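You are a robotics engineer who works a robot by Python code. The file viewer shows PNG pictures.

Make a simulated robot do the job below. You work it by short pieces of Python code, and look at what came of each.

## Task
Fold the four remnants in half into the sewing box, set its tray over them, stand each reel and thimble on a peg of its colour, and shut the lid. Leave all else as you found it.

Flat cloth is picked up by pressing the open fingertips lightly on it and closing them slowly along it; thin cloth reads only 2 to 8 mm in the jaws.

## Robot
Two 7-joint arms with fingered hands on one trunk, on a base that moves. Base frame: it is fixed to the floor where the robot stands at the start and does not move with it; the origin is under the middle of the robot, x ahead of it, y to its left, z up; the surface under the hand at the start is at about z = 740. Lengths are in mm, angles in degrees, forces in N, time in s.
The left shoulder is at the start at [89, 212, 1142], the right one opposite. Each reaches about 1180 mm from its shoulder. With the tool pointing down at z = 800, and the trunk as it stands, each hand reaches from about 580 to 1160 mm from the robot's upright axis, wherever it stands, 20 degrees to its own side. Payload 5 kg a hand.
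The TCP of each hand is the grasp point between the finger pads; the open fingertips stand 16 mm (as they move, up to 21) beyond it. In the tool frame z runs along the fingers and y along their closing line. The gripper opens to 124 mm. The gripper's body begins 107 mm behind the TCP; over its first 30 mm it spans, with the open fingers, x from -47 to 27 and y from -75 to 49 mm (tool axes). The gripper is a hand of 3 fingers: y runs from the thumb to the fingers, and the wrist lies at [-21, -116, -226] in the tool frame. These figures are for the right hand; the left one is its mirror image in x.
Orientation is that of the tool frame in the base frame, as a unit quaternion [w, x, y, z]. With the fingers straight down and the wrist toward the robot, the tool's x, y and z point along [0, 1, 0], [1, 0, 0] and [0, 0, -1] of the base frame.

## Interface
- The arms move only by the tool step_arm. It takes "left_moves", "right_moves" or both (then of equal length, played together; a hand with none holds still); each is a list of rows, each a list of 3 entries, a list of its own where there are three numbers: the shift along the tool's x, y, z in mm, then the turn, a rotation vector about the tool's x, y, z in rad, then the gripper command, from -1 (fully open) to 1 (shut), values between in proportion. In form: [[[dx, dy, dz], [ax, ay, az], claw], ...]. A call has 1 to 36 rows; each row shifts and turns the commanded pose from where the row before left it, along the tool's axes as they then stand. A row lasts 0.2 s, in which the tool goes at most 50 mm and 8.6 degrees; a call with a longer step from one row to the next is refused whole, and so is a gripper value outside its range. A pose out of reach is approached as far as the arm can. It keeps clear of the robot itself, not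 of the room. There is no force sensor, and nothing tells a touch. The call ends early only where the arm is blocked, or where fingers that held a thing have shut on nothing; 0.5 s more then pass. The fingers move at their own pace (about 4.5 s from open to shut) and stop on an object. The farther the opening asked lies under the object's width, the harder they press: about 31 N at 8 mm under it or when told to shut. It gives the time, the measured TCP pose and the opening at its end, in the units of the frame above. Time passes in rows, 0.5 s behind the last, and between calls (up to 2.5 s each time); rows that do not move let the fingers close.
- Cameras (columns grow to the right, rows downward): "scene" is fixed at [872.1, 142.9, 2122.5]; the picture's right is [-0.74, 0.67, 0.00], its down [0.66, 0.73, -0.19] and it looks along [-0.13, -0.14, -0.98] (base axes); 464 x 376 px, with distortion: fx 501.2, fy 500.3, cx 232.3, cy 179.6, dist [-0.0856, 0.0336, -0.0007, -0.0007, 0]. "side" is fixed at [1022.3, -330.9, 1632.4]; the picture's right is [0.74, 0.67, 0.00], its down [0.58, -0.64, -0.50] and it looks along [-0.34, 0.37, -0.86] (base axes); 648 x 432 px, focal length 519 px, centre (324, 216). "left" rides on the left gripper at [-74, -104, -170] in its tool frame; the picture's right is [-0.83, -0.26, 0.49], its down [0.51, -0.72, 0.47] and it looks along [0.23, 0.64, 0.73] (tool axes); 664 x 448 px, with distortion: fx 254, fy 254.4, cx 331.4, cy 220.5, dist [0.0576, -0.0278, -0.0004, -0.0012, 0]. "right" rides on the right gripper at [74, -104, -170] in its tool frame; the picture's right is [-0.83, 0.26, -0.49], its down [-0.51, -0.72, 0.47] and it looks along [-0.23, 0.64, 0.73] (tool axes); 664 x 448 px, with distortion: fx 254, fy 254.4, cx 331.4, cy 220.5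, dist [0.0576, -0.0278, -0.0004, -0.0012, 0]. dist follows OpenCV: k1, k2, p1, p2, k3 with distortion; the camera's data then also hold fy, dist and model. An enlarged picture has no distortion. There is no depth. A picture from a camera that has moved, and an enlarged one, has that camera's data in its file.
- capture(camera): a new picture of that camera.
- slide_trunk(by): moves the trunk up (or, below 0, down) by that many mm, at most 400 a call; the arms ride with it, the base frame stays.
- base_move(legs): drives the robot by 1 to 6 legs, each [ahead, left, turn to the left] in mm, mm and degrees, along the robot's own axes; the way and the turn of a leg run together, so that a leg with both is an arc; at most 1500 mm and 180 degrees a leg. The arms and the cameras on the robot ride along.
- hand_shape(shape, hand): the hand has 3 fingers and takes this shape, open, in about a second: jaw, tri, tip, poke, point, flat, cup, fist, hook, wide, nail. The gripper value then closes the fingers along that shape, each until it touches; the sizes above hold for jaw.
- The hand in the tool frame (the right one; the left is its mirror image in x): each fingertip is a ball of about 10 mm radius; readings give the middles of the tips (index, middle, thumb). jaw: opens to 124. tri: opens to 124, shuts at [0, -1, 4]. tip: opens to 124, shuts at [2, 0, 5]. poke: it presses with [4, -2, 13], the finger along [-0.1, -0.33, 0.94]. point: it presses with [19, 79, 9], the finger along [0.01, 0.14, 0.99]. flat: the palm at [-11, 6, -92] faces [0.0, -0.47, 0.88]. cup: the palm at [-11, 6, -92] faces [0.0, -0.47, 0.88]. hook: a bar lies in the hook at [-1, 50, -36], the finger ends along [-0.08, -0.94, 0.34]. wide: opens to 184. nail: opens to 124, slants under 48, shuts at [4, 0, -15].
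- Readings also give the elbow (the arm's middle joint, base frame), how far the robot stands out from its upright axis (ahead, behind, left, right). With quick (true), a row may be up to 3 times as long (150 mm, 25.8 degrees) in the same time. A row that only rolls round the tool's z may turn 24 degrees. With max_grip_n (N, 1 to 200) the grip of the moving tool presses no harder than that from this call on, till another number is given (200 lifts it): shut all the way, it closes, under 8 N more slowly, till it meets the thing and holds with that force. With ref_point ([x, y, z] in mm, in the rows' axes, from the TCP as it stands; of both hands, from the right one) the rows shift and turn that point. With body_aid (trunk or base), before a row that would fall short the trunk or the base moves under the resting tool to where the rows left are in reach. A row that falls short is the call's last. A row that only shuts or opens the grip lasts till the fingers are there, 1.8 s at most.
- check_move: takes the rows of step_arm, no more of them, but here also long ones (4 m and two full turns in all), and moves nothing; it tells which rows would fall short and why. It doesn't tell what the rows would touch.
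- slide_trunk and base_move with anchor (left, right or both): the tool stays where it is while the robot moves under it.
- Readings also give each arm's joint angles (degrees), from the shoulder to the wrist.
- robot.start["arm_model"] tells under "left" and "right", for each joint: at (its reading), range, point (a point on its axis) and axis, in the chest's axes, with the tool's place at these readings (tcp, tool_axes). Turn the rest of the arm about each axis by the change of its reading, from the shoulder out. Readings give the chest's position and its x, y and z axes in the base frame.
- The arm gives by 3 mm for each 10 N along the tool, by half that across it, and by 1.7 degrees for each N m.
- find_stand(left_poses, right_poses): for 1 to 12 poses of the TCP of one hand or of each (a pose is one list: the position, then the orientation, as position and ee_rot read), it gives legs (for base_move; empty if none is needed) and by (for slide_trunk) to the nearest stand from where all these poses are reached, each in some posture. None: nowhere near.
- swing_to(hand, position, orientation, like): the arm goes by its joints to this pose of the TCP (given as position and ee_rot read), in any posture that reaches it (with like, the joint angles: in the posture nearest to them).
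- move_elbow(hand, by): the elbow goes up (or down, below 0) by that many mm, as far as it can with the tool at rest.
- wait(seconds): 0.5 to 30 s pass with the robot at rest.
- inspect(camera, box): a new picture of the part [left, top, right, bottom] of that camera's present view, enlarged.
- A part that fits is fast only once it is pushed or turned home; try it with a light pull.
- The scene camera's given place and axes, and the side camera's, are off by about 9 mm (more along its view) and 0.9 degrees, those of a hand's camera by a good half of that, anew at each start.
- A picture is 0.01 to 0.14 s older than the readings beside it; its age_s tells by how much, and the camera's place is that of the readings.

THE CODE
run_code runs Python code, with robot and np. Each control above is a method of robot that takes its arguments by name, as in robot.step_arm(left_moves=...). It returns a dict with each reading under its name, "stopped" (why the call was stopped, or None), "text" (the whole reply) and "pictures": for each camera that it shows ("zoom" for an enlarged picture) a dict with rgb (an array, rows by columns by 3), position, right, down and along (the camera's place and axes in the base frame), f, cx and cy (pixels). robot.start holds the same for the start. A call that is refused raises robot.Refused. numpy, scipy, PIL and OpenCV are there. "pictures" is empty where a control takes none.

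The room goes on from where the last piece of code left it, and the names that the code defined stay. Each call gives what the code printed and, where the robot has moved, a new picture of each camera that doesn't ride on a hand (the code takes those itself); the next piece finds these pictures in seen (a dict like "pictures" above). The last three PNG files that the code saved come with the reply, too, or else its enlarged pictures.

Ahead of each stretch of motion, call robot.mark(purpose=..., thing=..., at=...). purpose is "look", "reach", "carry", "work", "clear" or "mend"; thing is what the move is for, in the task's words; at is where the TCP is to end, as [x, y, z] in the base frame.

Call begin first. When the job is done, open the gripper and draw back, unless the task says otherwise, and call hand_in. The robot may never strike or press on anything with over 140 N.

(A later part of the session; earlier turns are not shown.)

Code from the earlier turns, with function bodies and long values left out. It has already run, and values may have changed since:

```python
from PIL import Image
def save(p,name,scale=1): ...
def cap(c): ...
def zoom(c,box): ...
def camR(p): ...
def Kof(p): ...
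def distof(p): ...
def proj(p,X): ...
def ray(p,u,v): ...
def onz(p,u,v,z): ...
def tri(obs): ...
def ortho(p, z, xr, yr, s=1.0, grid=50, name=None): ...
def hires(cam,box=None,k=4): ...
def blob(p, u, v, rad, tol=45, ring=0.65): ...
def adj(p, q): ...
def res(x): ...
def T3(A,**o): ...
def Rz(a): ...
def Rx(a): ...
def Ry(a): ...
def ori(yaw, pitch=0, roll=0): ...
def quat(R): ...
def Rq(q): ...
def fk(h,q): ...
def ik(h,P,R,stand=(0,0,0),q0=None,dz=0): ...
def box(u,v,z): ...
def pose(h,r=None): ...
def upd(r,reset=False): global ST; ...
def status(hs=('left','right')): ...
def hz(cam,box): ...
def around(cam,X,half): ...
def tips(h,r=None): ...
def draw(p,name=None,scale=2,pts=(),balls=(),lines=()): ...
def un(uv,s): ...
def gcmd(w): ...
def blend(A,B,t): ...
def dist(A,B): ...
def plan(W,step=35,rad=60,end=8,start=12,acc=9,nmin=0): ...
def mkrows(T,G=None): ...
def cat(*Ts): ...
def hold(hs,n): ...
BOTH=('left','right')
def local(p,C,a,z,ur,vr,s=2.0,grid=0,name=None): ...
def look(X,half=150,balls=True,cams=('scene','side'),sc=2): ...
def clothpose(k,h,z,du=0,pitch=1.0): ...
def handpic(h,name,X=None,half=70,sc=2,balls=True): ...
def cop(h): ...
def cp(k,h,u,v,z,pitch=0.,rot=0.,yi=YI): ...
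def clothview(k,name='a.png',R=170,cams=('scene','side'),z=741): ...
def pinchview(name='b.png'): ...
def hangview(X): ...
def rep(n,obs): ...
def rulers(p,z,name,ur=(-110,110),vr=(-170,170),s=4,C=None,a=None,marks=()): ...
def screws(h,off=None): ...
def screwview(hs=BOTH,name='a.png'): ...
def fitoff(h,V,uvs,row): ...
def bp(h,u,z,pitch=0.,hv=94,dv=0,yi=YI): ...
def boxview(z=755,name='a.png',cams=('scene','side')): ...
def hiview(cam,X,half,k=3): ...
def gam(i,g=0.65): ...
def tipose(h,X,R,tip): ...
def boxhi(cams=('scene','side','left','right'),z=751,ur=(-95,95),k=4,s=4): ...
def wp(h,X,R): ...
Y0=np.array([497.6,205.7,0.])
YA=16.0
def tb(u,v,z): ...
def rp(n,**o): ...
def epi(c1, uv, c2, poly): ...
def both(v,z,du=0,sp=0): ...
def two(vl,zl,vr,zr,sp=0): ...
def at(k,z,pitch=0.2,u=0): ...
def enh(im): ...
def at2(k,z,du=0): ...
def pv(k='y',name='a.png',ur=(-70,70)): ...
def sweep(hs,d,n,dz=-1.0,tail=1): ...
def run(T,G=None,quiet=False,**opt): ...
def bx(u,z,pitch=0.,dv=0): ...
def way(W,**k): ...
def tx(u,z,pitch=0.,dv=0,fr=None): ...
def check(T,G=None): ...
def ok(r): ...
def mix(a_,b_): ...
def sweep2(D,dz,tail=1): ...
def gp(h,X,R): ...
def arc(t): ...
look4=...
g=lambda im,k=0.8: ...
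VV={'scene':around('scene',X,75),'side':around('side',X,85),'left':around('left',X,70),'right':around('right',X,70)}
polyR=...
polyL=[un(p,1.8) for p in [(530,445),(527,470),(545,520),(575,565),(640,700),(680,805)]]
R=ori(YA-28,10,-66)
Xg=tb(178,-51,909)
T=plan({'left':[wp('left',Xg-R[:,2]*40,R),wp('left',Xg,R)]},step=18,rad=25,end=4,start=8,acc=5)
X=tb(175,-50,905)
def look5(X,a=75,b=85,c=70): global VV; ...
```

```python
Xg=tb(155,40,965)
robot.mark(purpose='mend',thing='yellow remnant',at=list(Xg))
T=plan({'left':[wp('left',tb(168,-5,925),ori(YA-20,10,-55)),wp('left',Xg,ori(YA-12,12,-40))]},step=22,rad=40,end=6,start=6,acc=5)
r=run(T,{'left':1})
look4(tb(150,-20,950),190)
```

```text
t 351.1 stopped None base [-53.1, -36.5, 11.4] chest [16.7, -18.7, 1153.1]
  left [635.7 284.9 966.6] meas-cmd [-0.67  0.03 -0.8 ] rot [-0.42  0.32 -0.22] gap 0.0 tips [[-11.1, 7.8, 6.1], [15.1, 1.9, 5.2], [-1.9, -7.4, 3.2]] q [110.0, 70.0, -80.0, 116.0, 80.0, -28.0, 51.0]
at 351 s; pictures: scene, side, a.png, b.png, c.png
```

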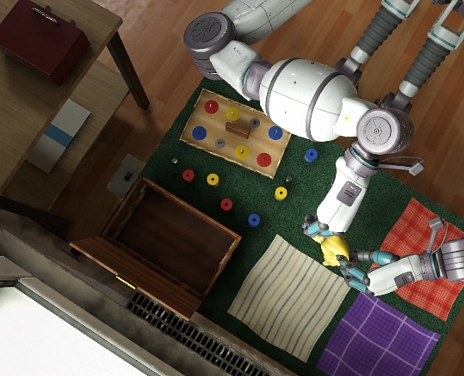

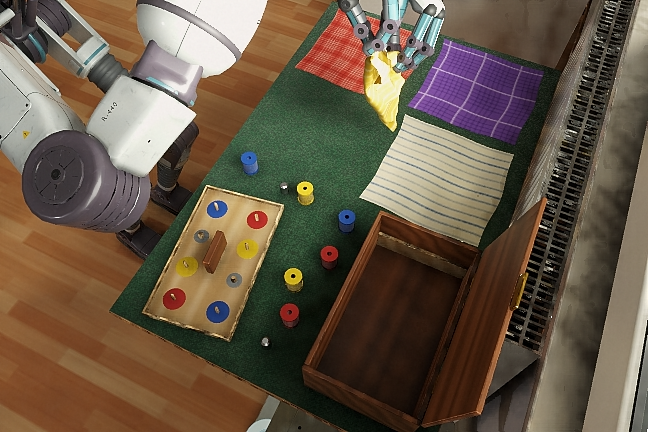

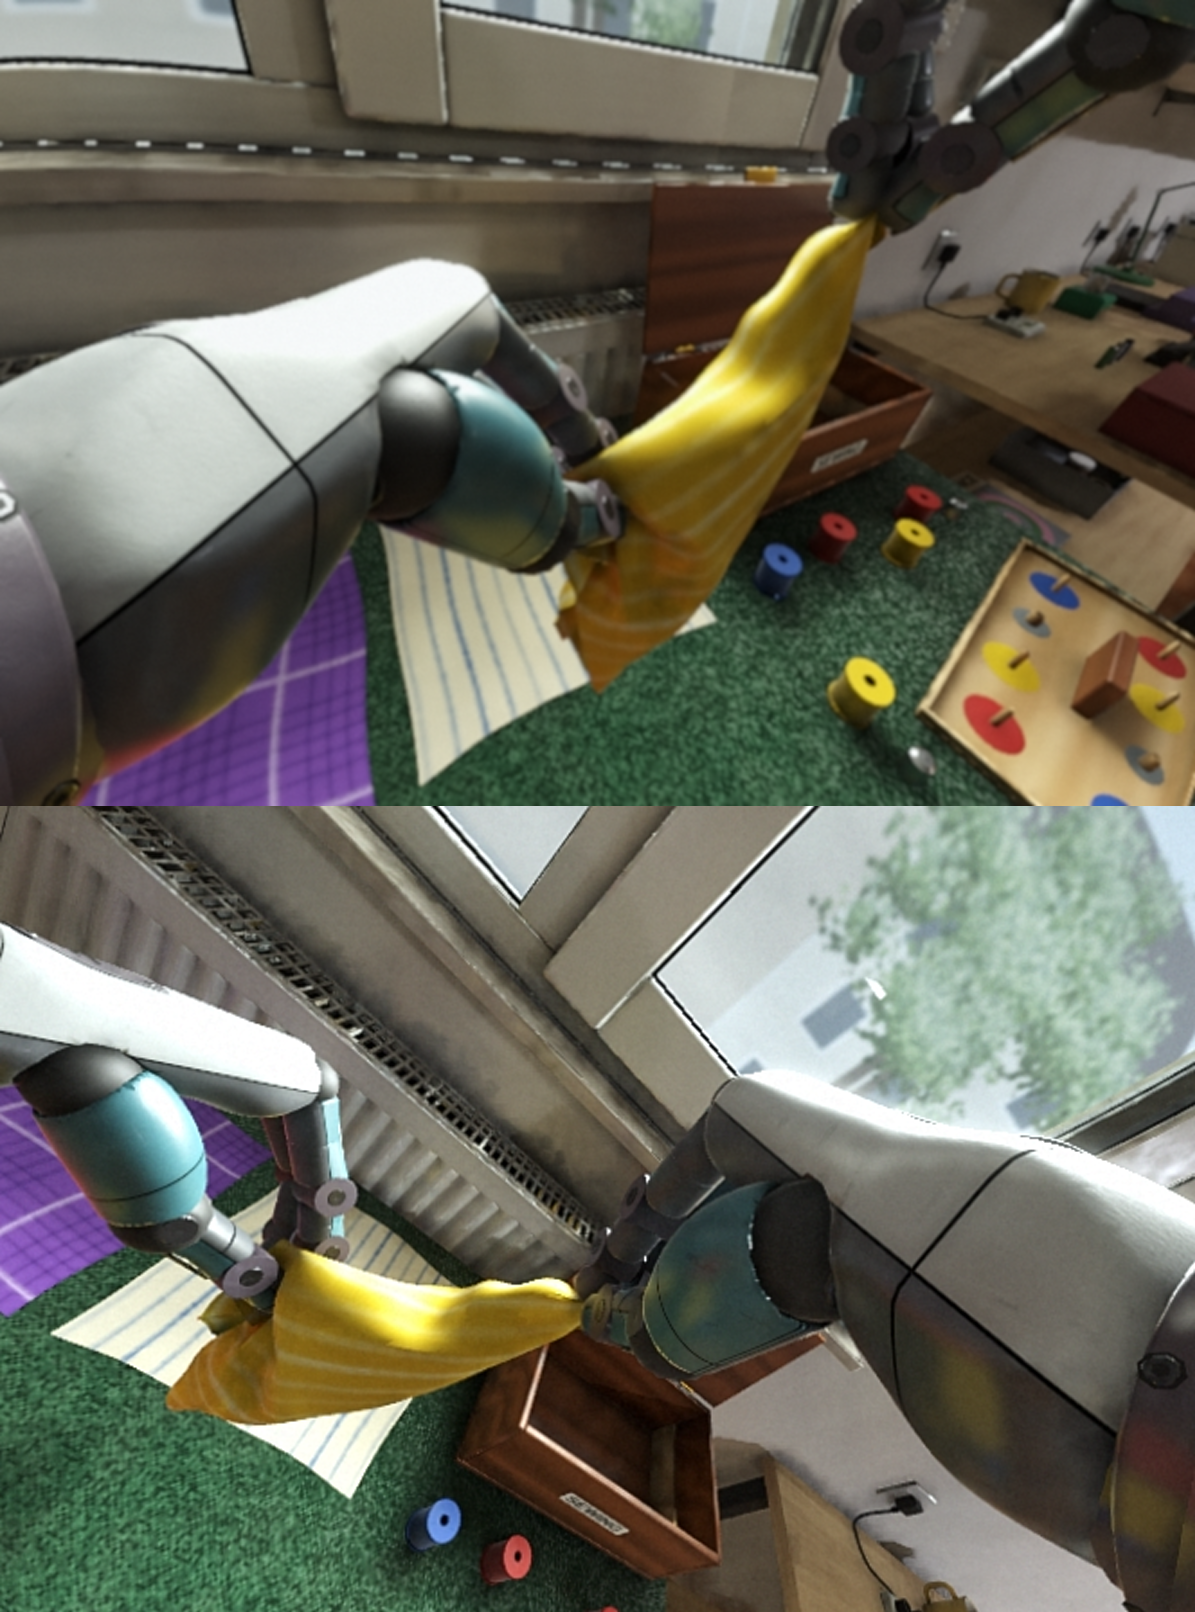

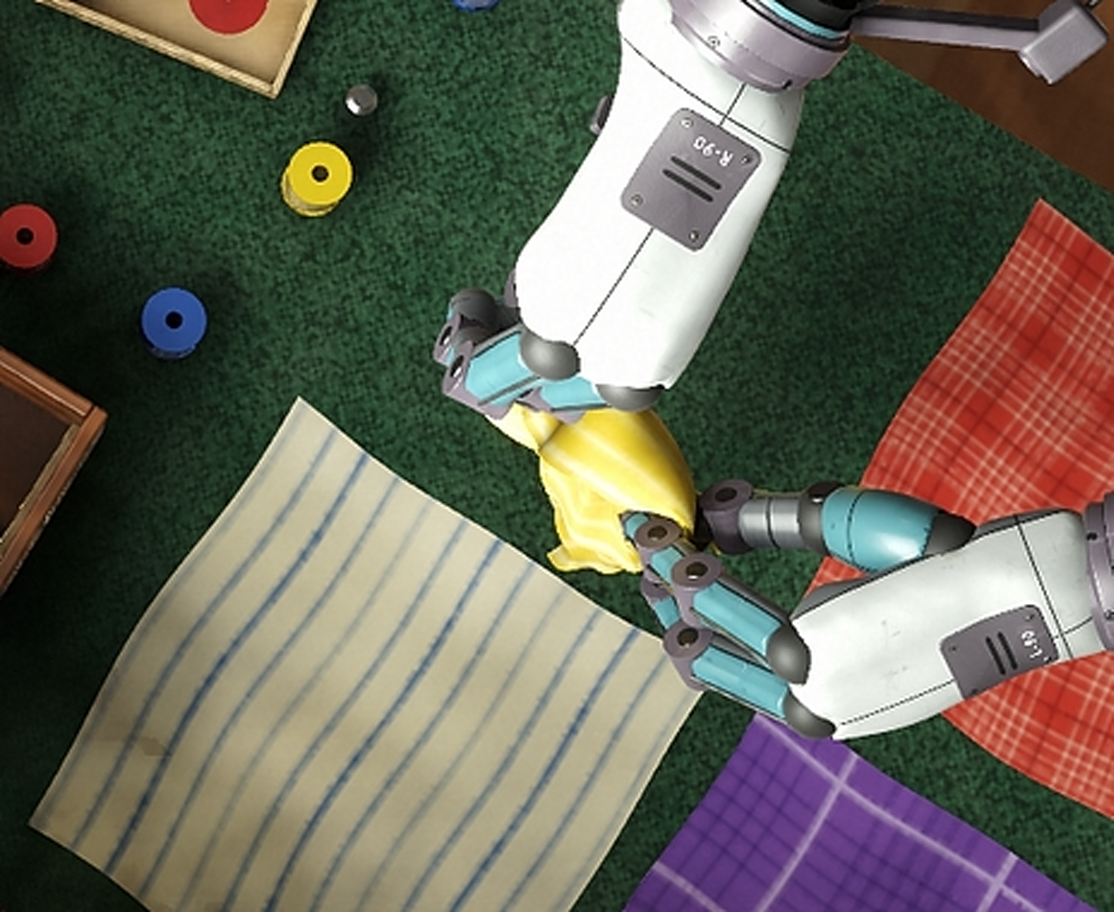

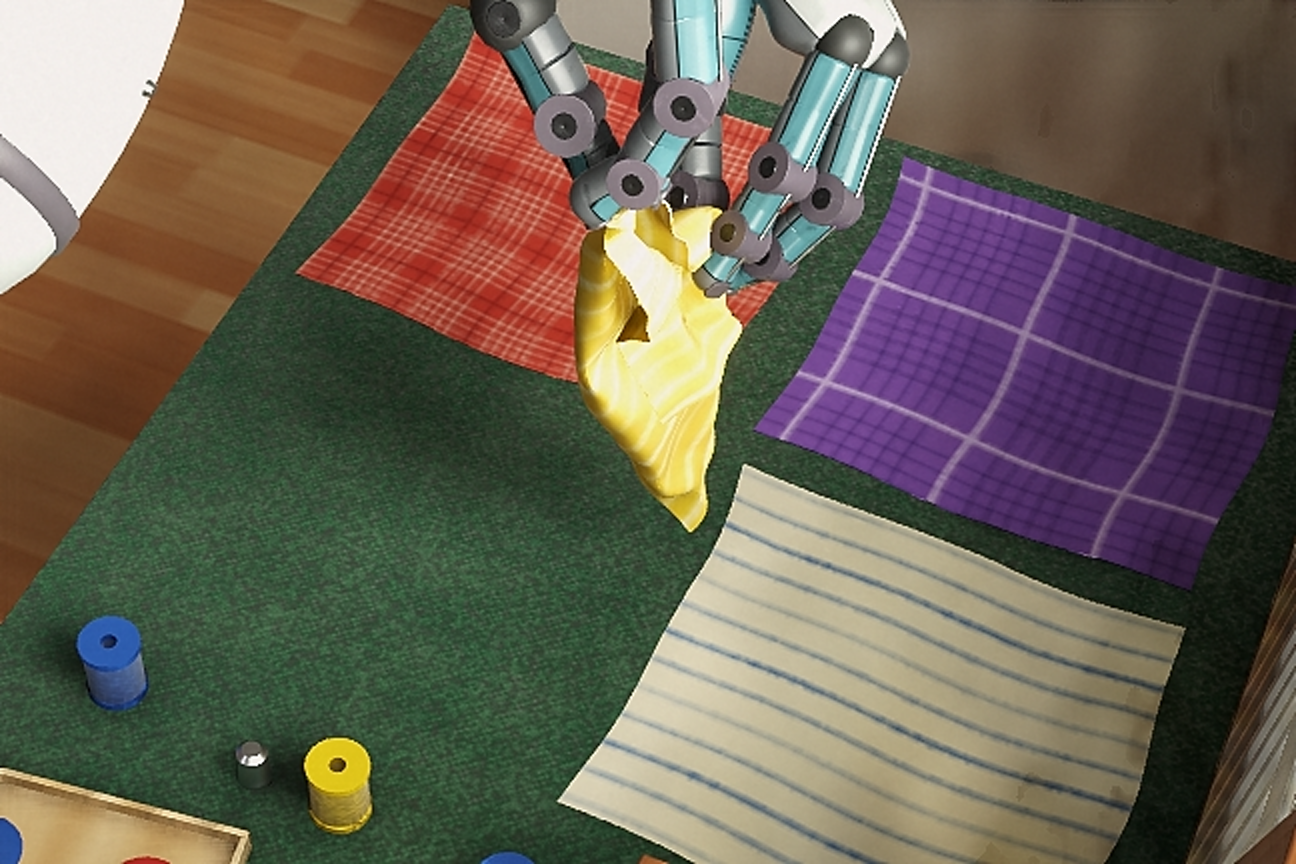

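```python
robot.mark(purpose='mend',thing='yellow remnant',at=list(tb(175,15,925)))
r=run(hold(['left'],2),{'left':gcmd(44)},quiet=True)
T=plan({'left':[wp('left',tb(175,15,930),ori(YA,10,-66))]},step=18,end=5,start=6,acc=5)
r=run(T,{'left':gcmd(44)})
look5(tb(170,-55,905),90,100,90)
```

```text
t 355.6 stopped None base [-53.1, -36.5, 11.4] chest [16.7, -19.0, 1152.4]
  left [661.7 266.6 931.4] meas-cmd [-0.79  0.24 -1.  ] rot [ 0.04  0.16 -0.09] gap 43.9 tips [[-8.2, 32.2, 5.3], [16.3, 32.1, 5.0], [0.1, -33.2, 4.4]] q [93.0, 67.0, -74.0, 113.0, 68.0, -6.0, 74.0]
at 356 s; pictures: scene, side, a.png, b.png, c.png
```

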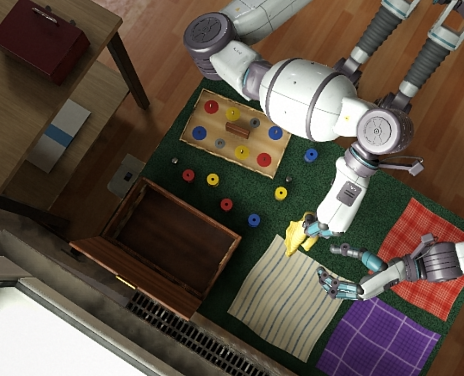

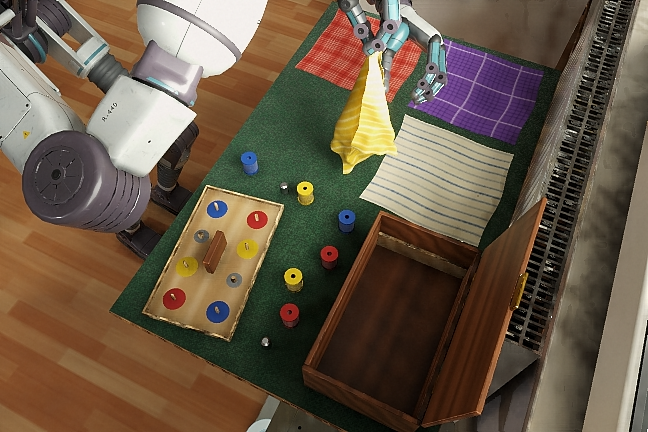

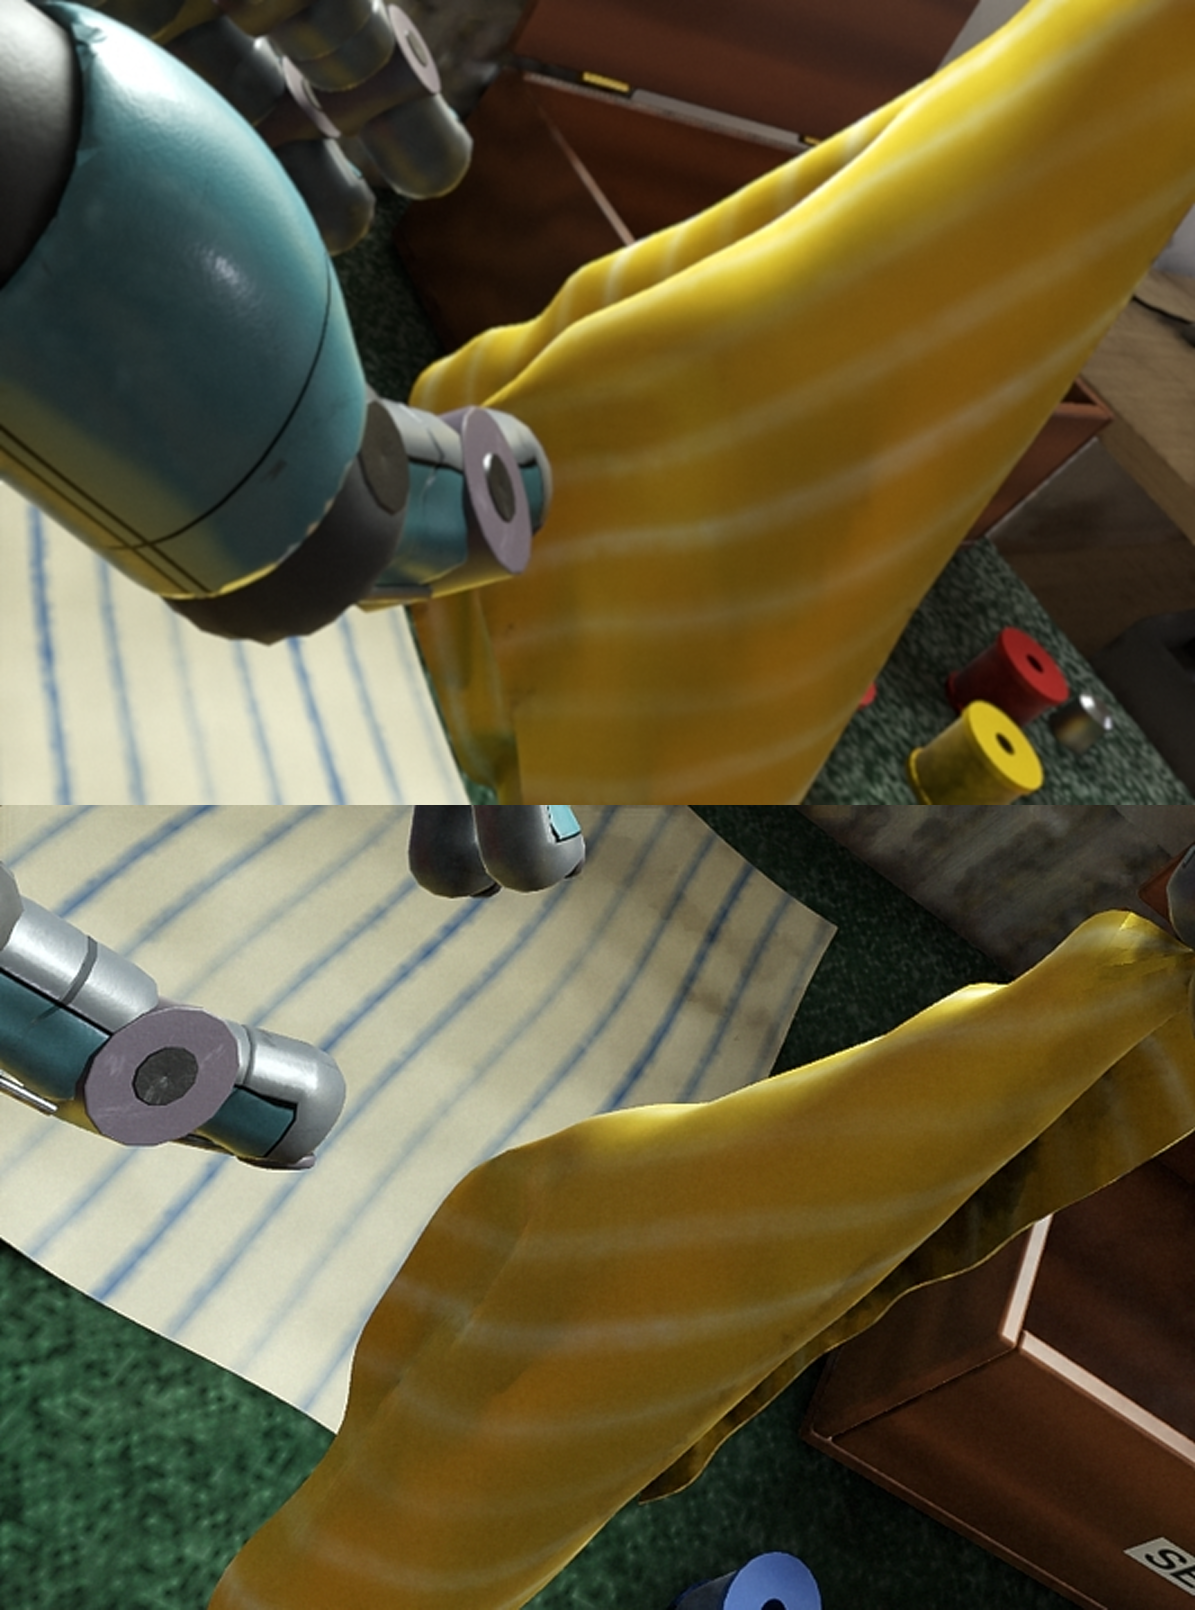

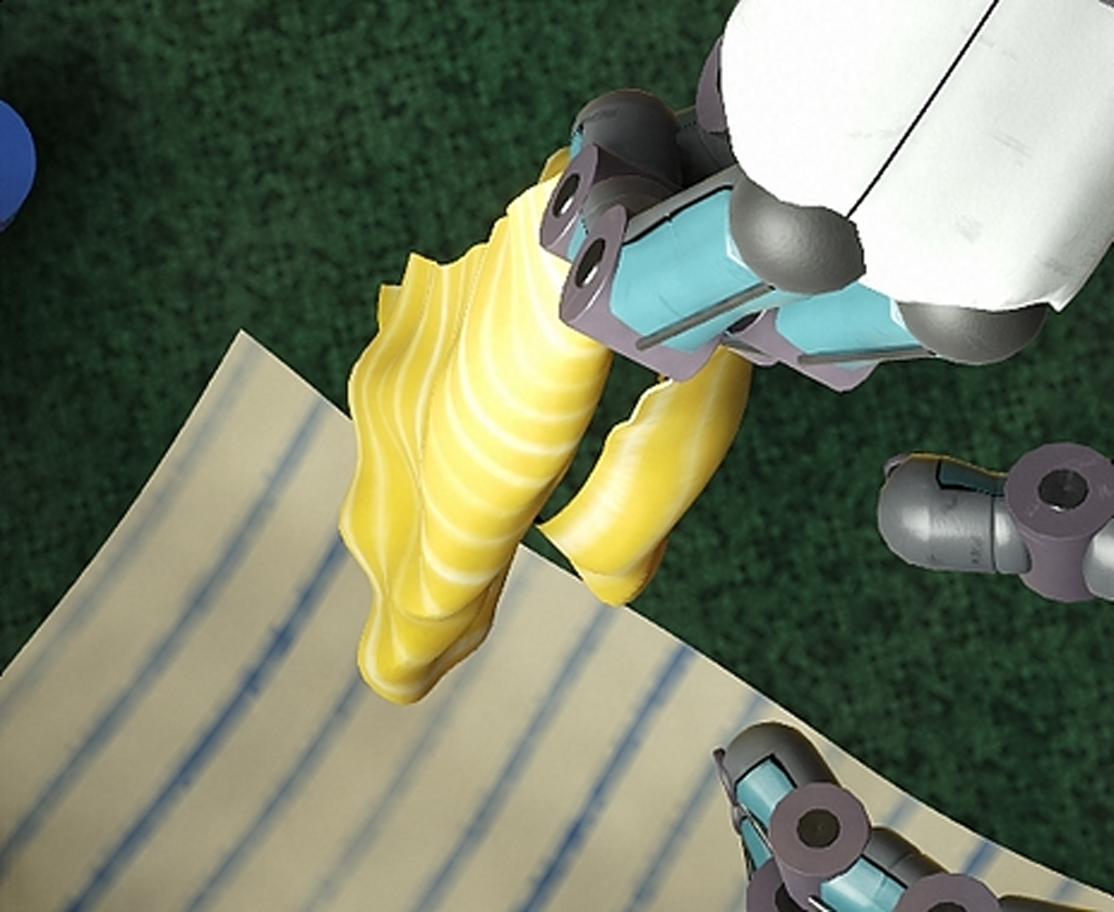

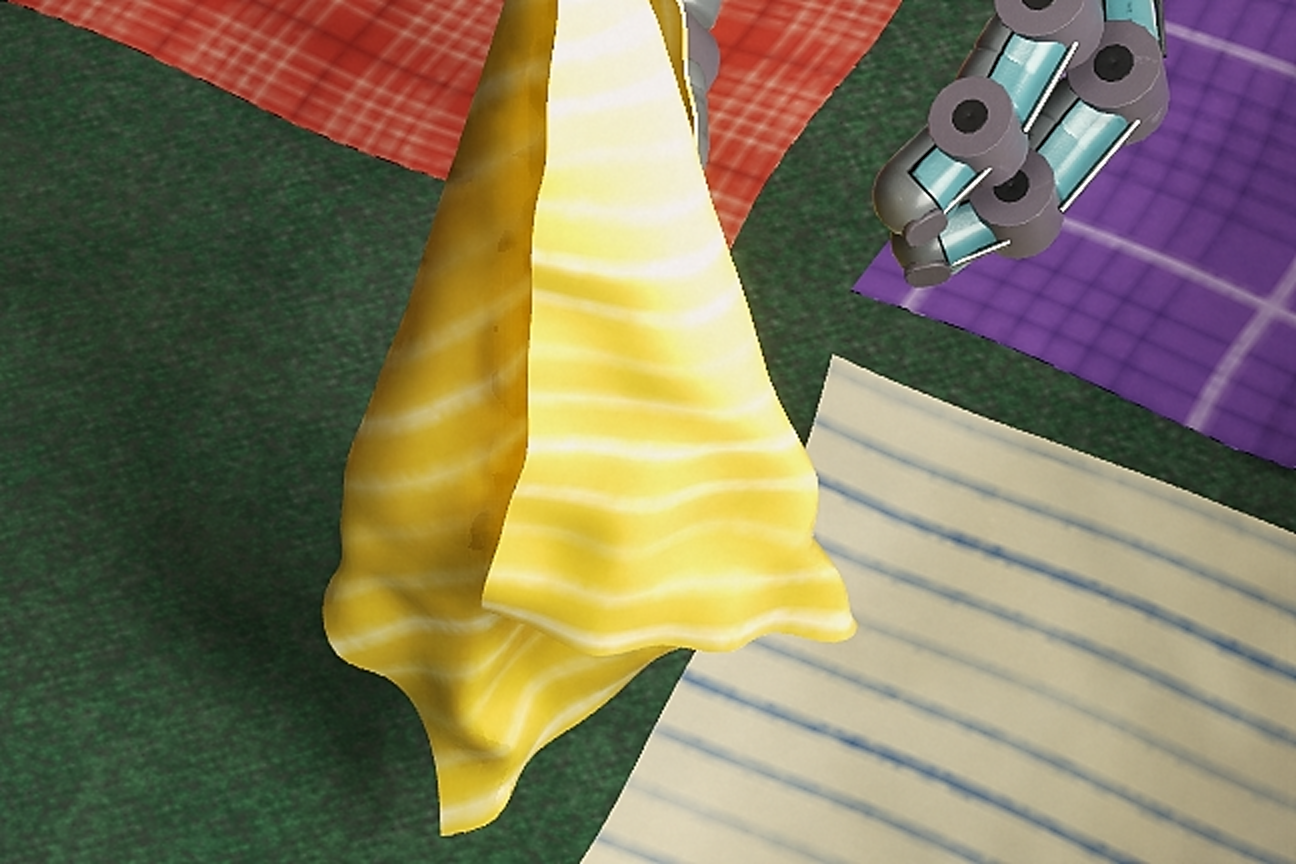

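```python
look5(tb(180,-45,905),75,100,70)
```

```text
at 359 s; pictures: a.png, b.png, c.png
```

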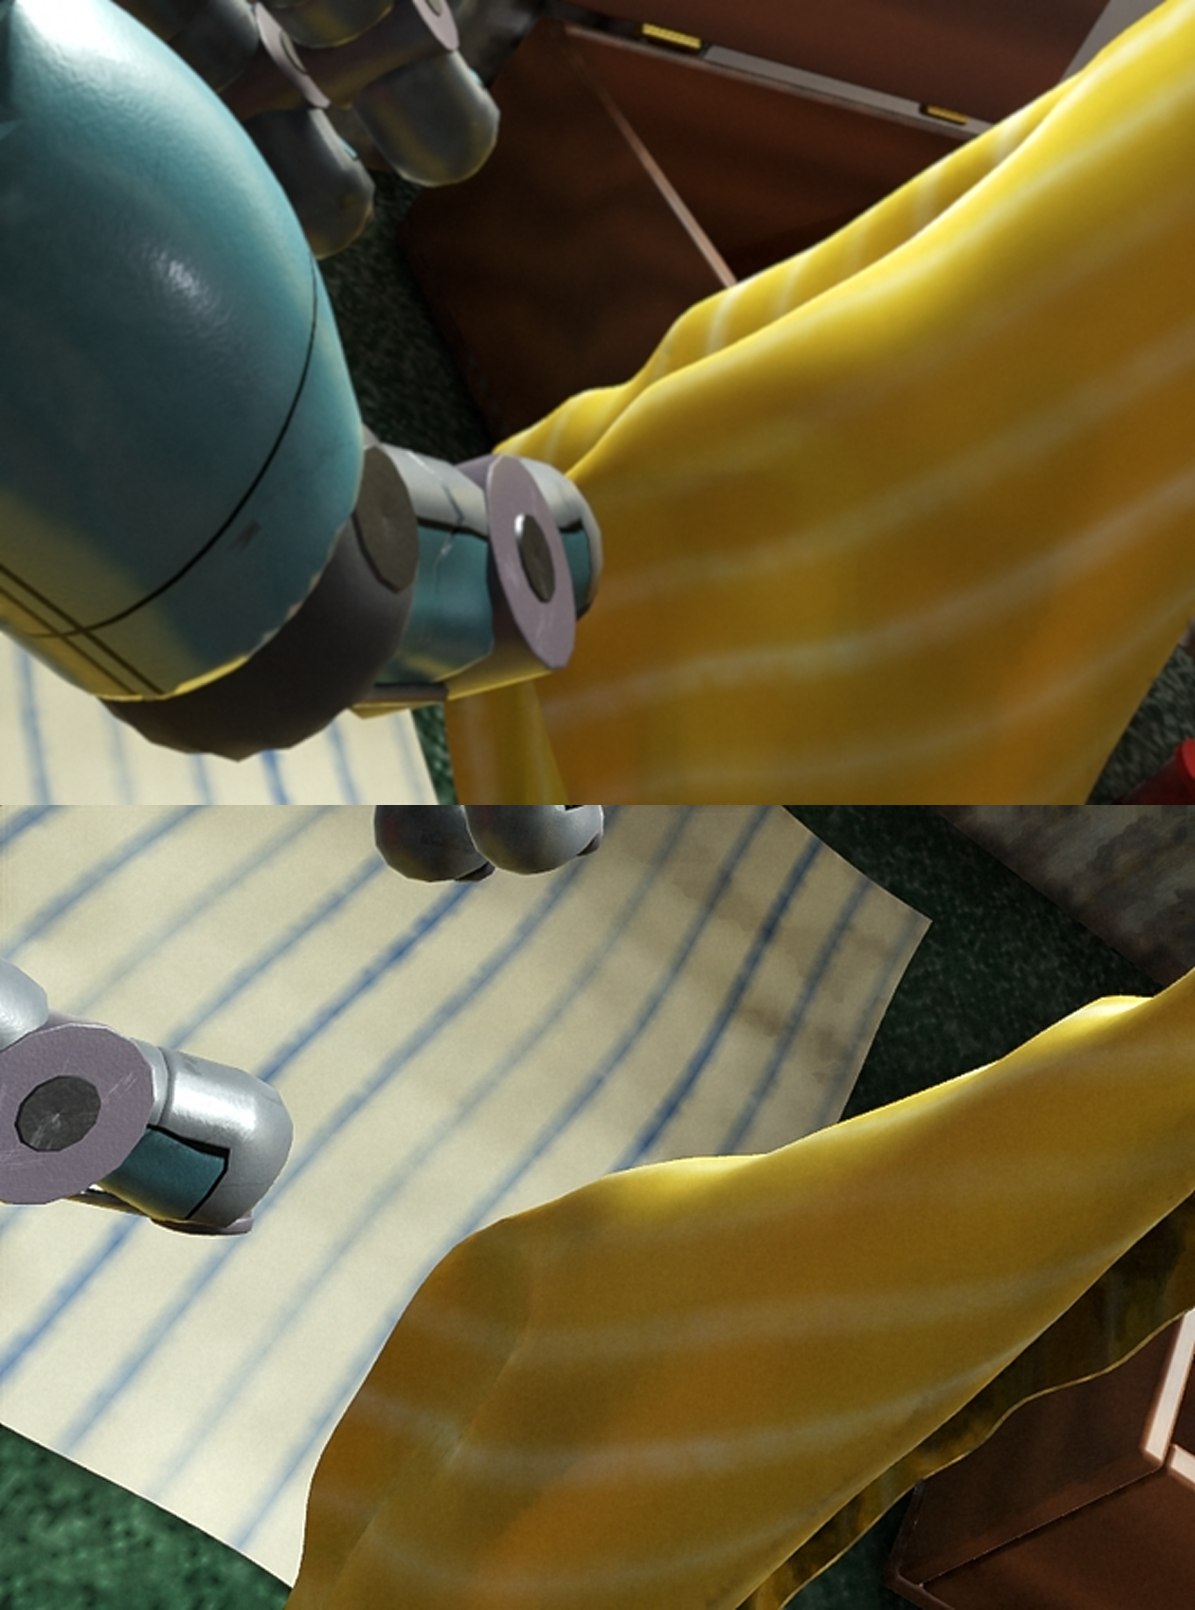

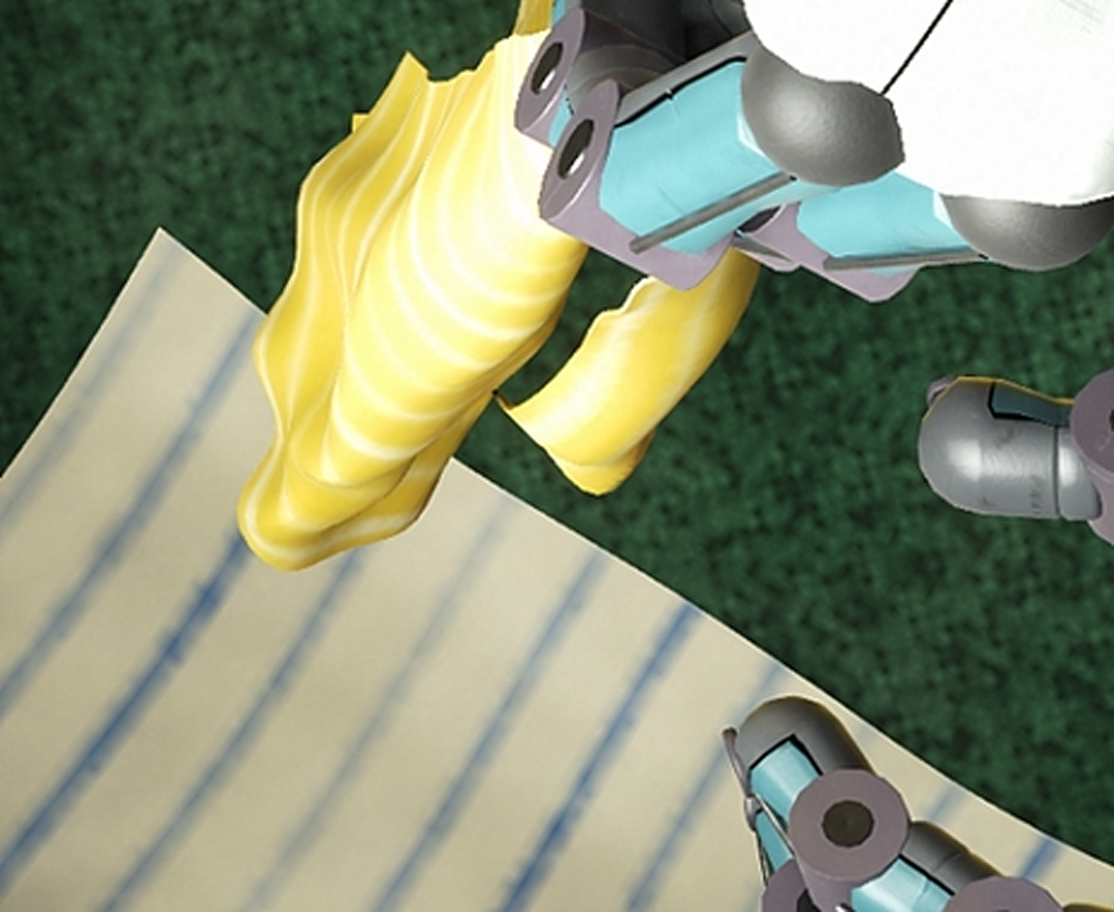

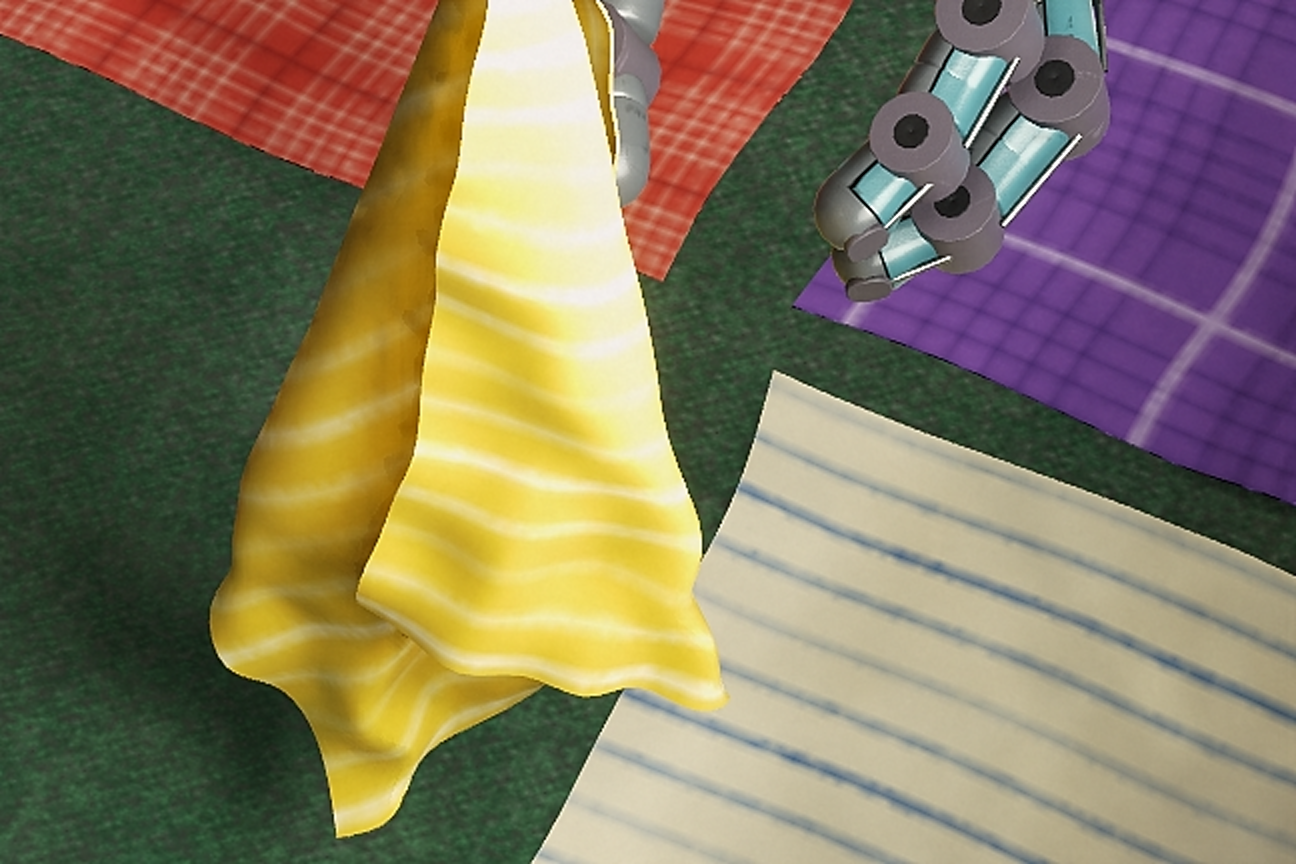

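```python
_=rp('crest end',scene=un((602,490),2.4),right=un((470,1235-806),1.8))
_=rp('sunny tip',scene=un((285,568),2.4),side=un((722,705),2),left=un((495,455),1.8))
polyR=[un((u,v-806),1.8) for u,v in [(310,1480),(380,1350),(430,1270),(500,1222),(610,1175),(690,1160),(770,1153),(900,1100),(1000,1060),(1100,998)]]
for uv in [(570,472),(620,415),(650,382),(760,325),(880,255),(980,175)]:
    print(uv,end=' '); epi('left',un(uv,1.8),'right',polyR)
for uv in [(602,490),(630,478),(652,435),(700,380),(740,320)]:
    print('sc',uv,end=' '); epi('scene',un(uv,2.4),'right',polyR)
for z in (880,900,920):
    print(z,[np.round(Rz(YA).T@(onz(VV['scene'],*un(uv,2.4),z)-Y0))[:2].tolist() for uv in [(602,490),(500,398),(570,475),(415,520),(500,390),(450,455)]])
old=VV['scene']; new=around('scene',tb(180,-45,905),75); print(np.abs(old['rgb'].astype(float)-new['rgb']).mean())
_=draw(new,'b.png',2.4)
```

```text
crest end [177.47 -34.15 882.12] [0.53 0.53]
sunny tip [214.19 -71.75 853.07] [0.95 0.79 1.55]
(570, 472) [168.17 -32.07 903.08] [0.03 0.03]
(620, 415) [169.5  -34.6  915.64] [0.03 0.03]
(650, 382) [170.43 -36.5  922.65] [0.04 0.04]
(760, 325) [160.94 -34.78 946.32] [0.04 0.04]
(880, 255) [155.11 -37.11 967.47] [0. 0.]
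(980, 175) [157.03 -46.27 983.04] [0.02 0.02]
sc (602, 490) [177.59 -34.9  884.58] [0. 0.]
sc (630, 478) [174.62 -33.7  896.55] [0.54 0.54]
sc (652, 435) [164.4  -32.04 880.86] [0.01 0.01]
sc (700, 380) [153.28 -30.92 890.51] [0.01 0.01]
sc (740, 320) [141.69 -30.97 896.26] [0. 0.]
880 [[177.0, -34.0], [173.0, -57.0], [178.0, -40.0], [199.0, -59.0], [172.0, -58.0], [186.0, -60.0]]
900 [[180.0, -37.0], [176.0, -59.0], [180.0, -42.0], [201.0, -61.0], [174.0, -60.0], [188.0, -61.0]]
920 [[182.0, -39.0], [178.0, -61.0], [183.0, -44.0], [203.0, -62.0], [177.0, -62.0], [191.0, -63.0]]
4.591608061101028
at 361 s; pictures: b.png
```

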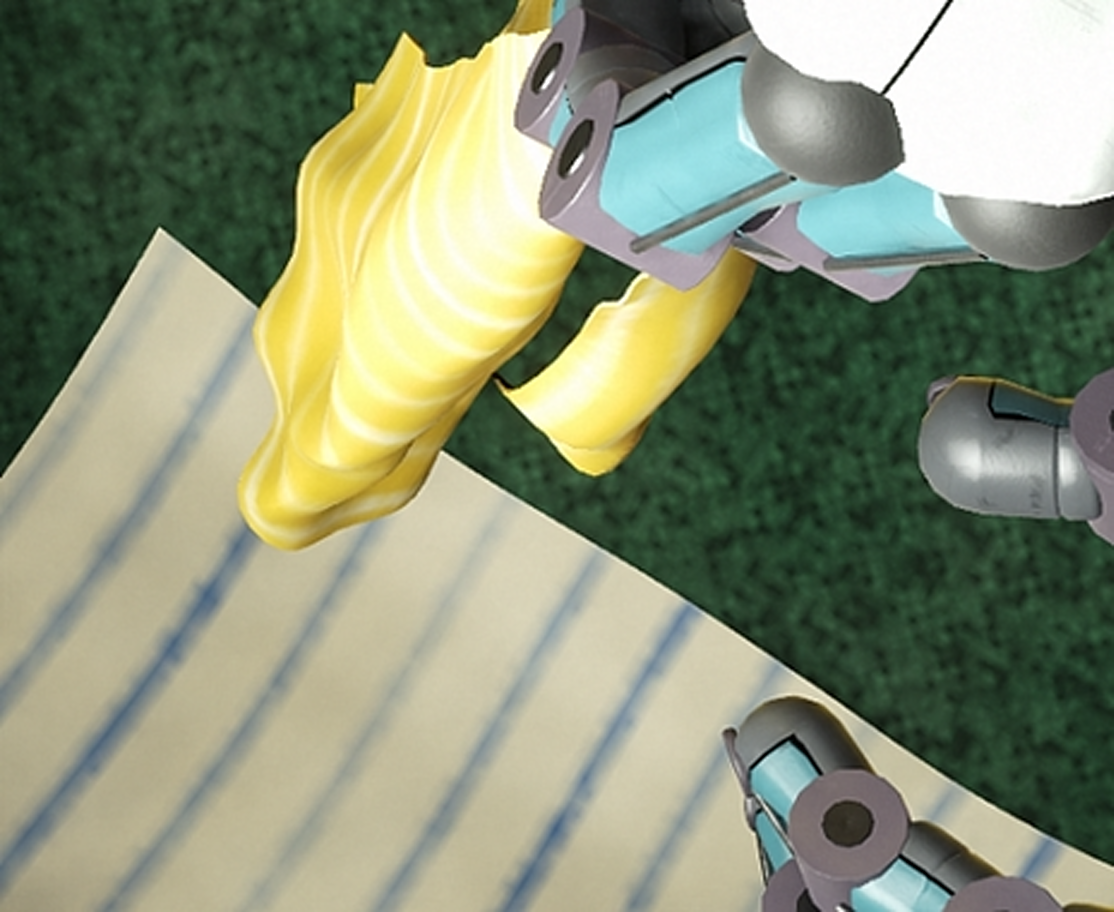

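```python
R=ori(YA-8,10,-66); Xg=tb(173,-39,904)
robot.mark(purpose='mend',thing='yellow remnant',at=list(Xg))
T=plan({'left':[wp('left',Xg-R[:,2]*30,R),wp('left',Xg,R)]},step=14,rad=25,end=4,start=8,acc=5)
r=run(T,{'left':gcmd(32)})
look5(tb(180,-45,905),75,100,70)
```

```text
t 363.5 stopped None base [-53.1, -36.5, 11.4] chest [16.5, -19.0, 1152.8]
  left [674.7 214.3 905.9] meas-cmd [-0.75  0.4  -0.5 ] rot [-0.39  0.17  0.18] gap 32.0 tips [[-8.4, 24.9, 5.7], [15.8, 25.7, 4.7], [0.5, -25.2, 3.3]] q [123.0, 60.0, -113.0, 108.0, 71.0, 10.0, 78.0]
at 364 s; pictures: scene, side, a.png, b.png, c.png
```

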